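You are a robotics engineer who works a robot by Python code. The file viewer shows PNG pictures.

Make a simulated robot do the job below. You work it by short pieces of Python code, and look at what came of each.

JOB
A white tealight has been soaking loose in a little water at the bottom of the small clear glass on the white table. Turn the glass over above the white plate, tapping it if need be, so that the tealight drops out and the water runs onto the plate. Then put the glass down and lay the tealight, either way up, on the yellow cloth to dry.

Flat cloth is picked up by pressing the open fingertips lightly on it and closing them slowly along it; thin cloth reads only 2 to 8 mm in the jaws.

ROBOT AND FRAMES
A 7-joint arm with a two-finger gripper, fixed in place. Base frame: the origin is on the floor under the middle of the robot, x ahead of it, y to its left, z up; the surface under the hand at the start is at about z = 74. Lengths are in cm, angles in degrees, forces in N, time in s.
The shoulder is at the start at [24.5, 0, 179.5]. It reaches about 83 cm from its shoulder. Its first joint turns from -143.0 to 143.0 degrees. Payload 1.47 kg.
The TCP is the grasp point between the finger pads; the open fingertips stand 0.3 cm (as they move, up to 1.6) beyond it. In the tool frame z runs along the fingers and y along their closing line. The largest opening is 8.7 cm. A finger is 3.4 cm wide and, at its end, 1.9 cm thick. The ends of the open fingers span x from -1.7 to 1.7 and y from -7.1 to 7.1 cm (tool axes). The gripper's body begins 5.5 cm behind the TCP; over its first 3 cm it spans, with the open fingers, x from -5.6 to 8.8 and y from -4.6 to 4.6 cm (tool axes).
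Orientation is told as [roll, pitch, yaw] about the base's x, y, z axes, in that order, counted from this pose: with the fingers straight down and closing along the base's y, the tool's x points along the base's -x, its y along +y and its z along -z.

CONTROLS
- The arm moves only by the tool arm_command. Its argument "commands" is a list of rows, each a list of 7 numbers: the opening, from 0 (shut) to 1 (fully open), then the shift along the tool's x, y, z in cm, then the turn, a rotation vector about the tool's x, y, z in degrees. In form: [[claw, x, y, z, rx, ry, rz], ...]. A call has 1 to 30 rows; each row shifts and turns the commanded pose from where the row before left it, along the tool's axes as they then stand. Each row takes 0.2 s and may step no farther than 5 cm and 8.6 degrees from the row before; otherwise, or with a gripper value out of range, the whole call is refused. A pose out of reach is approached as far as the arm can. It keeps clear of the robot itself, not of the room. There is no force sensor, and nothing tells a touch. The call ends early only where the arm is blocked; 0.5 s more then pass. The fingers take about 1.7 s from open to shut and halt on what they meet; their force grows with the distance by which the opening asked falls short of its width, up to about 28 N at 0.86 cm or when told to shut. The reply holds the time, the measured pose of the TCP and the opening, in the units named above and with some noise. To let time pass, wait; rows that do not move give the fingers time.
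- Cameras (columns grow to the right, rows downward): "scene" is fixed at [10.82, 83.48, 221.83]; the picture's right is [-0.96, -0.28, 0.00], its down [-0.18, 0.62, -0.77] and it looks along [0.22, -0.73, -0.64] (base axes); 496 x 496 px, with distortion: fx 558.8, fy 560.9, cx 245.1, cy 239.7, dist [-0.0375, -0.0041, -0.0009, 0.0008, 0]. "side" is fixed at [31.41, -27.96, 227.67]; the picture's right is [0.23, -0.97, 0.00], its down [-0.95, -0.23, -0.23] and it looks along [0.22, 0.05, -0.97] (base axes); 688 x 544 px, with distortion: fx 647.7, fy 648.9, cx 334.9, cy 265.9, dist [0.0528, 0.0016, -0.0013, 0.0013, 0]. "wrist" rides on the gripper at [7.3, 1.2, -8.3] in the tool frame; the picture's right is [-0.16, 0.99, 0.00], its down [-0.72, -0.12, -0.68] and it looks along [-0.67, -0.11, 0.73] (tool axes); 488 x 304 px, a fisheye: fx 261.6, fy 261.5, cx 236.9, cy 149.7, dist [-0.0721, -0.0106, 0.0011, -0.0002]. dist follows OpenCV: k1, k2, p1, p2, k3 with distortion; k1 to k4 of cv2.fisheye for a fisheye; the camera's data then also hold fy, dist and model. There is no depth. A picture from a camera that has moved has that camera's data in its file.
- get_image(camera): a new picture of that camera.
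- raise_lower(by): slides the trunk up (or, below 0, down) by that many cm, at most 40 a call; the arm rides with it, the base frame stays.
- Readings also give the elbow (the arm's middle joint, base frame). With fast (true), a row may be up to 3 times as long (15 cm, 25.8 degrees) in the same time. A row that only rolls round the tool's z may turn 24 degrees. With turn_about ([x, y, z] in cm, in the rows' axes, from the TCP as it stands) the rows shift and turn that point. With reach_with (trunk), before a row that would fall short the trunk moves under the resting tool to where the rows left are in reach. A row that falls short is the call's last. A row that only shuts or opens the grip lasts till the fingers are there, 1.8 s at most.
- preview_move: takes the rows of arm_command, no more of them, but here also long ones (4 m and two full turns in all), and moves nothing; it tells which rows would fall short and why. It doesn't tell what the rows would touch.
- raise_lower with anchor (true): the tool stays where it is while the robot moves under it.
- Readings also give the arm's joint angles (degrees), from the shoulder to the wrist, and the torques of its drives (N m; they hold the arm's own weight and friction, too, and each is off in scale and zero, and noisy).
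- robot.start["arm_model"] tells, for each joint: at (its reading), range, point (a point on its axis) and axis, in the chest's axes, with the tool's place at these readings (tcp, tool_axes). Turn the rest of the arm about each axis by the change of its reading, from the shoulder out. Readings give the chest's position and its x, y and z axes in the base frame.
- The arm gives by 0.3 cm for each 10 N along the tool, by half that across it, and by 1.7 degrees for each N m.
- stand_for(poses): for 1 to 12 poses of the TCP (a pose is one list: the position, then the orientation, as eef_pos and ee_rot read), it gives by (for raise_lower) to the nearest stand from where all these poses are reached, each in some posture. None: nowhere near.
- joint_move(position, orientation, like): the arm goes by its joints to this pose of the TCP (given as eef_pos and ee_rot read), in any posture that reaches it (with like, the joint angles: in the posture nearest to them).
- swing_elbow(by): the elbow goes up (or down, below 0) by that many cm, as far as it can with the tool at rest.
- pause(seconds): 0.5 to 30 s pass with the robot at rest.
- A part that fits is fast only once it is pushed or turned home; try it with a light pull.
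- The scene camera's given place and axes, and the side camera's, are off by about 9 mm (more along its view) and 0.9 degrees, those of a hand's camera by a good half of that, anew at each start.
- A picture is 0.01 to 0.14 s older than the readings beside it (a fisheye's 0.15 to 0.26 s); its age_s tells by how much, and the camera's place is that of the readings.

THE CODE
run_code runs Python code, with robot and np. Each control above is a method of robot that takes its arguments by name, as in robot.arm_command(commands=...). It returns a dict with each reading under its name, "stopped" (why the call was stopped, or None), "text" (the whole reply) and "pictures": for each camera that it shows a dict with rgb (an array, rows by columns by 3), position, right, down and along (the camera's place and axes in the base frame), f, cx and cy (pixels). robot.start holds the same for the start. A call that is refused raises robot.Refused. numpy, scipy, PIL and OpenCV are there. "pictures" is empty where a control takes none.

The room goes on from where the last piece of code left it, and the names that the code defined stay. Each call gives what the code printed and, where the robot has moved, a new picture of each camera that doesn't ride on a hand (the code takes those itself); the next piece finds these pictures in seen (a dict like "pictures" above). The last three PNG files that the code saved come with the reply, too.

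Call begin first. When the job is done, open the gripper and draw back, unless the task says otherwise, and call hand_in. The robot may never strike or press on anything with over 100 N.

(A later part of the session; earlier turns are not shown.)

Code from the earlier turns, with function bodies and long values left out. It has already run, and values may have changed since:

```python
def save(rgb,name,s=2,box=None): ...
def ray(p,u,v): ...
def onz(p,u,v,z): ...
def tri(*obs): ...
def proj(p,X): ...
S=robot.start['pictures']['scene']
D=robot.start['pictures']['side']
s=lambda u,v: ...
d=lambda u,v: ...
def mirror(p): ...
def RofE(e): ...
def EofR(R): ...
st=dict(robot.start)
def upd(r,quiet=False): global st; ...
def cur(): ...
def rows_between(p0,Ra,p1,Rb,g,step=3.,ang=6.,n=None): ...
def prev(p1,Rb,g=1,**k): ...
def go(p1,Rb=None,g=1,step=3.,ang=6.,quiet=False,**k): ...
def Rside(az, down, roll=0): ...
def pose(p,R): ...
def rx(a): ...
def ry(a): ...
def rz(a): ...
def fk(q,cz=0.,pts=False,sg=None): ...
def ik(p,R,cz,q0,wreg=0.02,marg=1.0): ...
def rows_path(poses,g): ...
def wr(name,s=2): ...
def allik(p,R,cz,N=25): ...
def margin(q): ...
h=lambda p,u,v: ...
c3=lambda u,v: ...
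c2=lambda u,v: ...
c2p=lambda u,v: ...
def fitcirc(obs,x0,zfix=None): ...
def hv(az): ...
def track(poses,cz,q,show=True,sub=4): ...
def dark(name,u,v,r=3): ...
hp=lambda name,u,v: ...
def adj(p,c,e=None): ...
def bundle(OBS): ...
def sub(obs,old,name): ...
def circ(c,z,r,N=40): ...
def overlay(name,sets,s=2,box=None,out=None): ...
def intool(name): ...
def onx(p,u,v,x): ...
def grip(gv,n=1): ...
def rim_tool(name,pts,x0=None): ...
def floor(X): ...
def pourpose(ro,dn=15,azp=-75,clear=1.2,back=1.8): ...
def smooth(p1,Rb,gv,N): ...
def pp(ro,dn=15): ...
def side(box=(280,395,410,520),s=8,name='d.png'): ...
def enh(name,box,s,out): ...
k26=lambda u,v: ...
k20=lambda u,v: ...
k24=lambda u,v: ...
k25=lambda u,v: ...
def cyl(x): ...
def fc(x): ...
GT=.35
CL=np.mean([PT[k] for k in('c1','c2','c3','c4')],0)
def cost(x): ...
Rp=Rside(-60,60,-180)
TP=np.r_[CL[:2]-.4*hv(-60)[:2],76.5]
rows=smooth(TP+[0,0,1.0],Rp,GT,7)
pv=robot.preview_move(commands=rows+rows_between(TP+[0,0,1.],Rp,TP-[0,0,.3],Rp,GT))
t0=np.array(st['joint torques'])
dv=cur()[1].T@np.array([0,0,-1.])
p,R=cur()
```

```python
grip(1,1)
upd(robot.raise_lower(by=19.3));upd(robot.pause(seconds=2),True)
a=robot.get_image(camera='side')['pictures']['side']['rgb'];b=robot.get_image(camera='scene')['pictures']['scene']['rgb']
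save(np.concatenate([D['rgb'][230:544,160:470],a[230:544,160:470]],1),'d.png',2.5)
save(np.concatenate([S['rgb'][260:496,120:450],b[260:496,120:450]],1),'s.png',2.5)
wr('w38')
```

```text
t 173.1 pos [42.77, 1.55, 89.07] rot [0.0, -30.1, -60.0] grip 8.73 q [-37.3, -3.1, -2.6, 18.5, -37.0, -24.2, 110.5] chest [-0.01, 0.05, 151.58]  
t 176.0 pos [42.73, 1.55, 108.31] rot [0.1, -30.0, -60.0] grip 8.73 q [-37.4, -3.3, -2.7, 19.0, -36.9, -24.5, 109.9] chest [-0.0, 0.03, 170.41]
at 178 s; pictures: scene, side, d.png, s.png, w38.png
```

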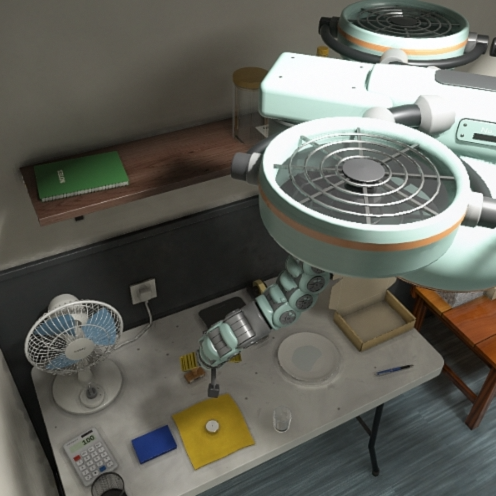

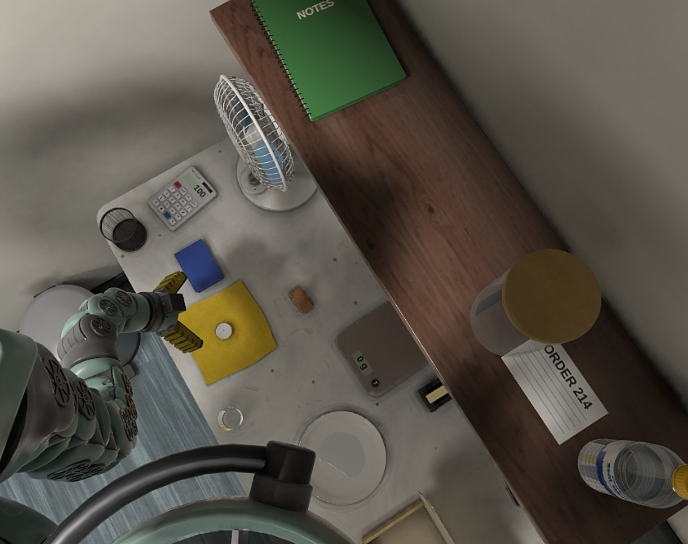

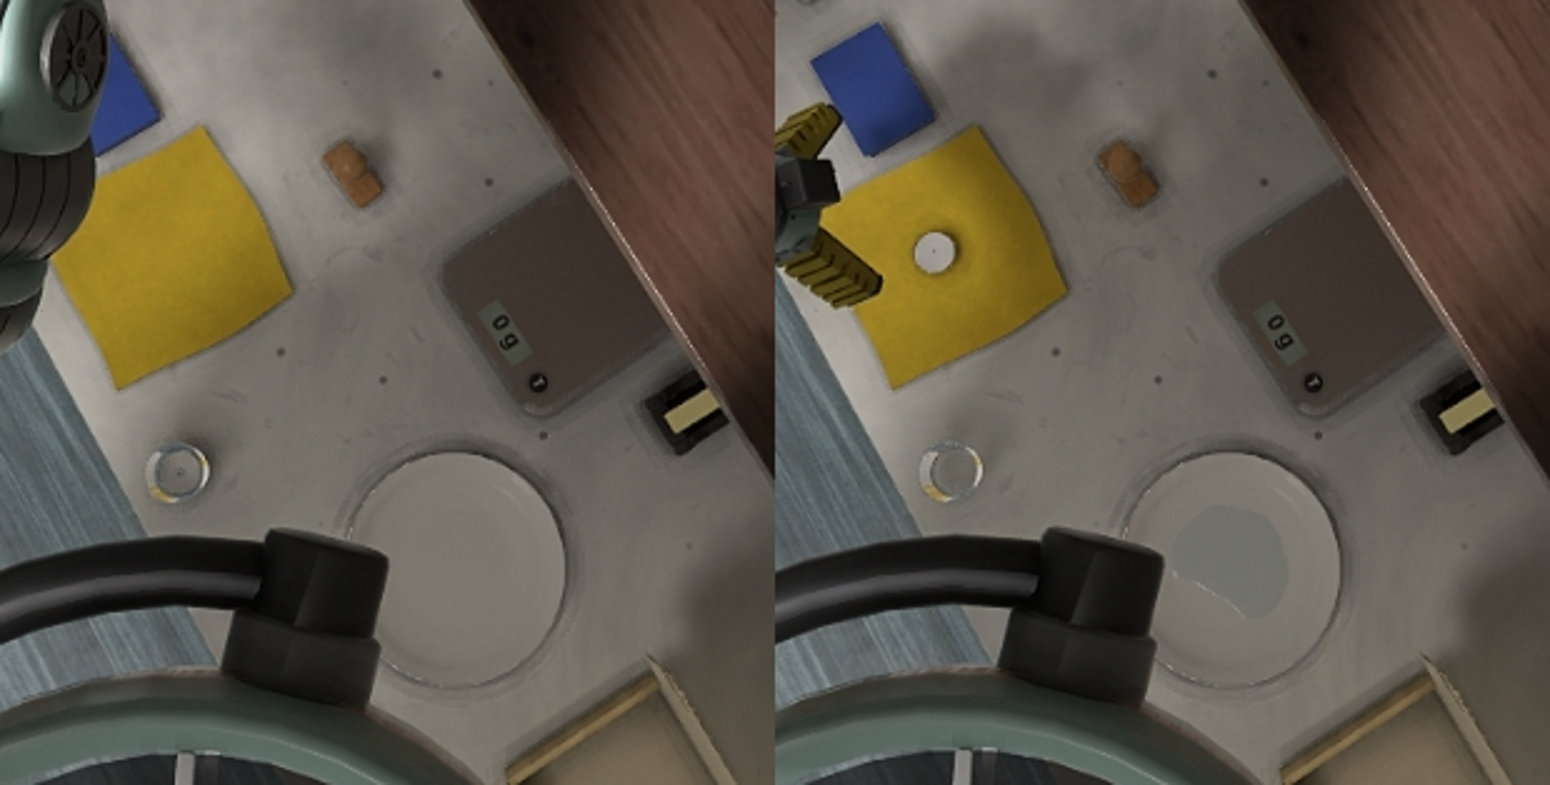

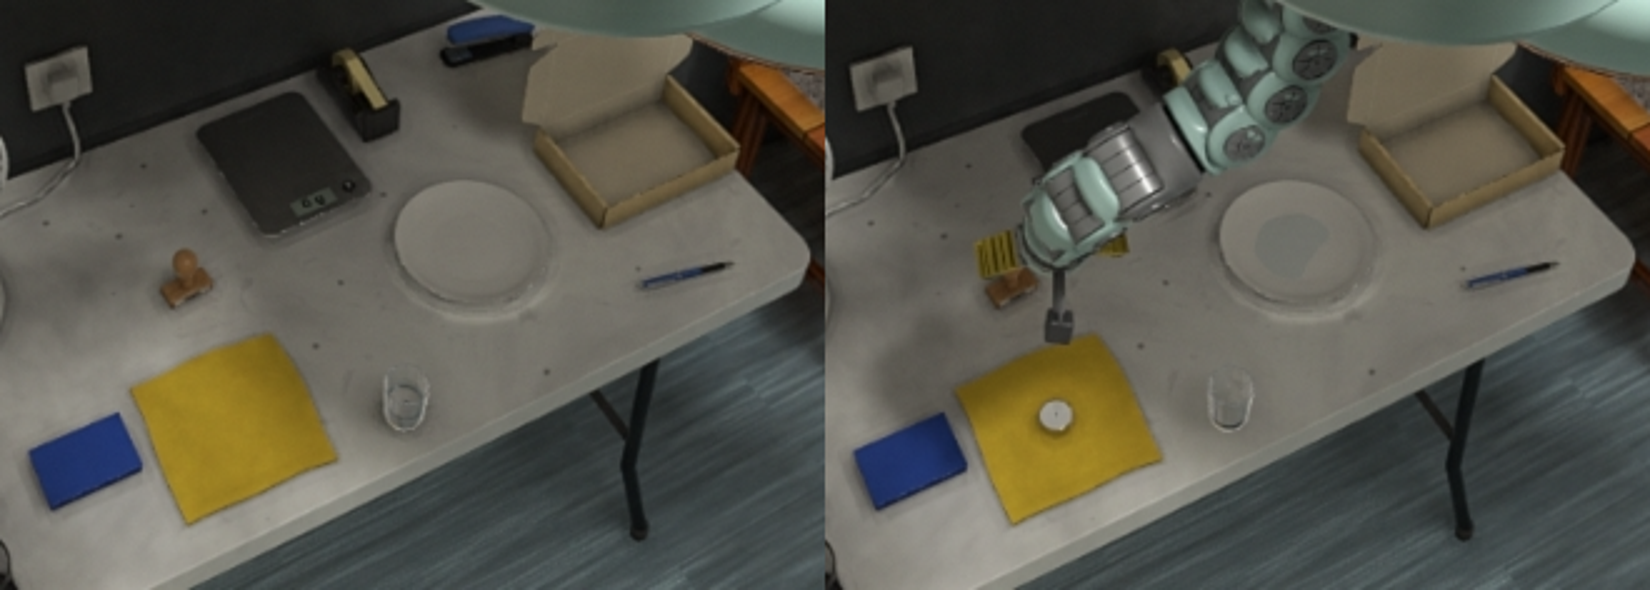

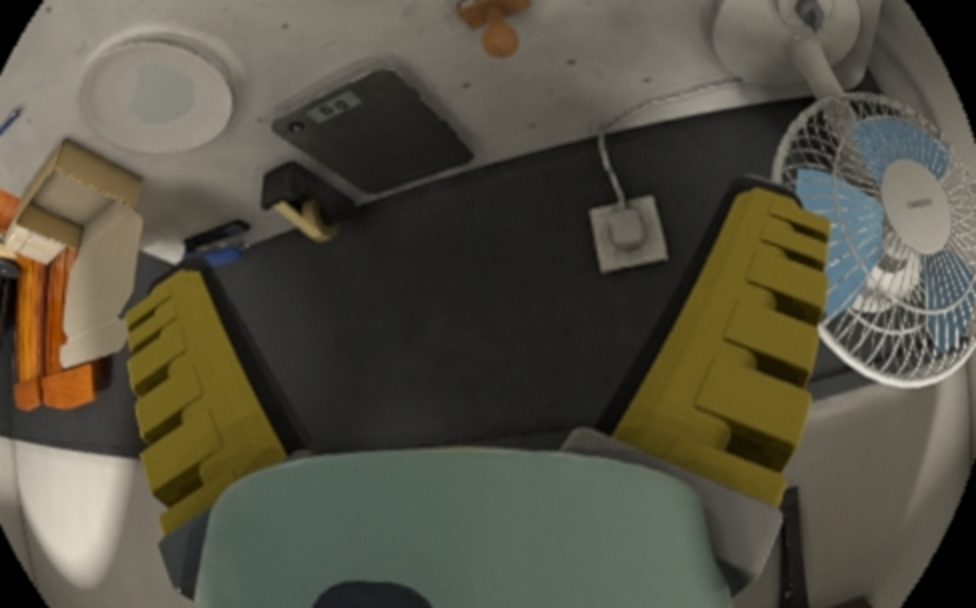

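Request:
hand_in()

```text
Handed in.
```

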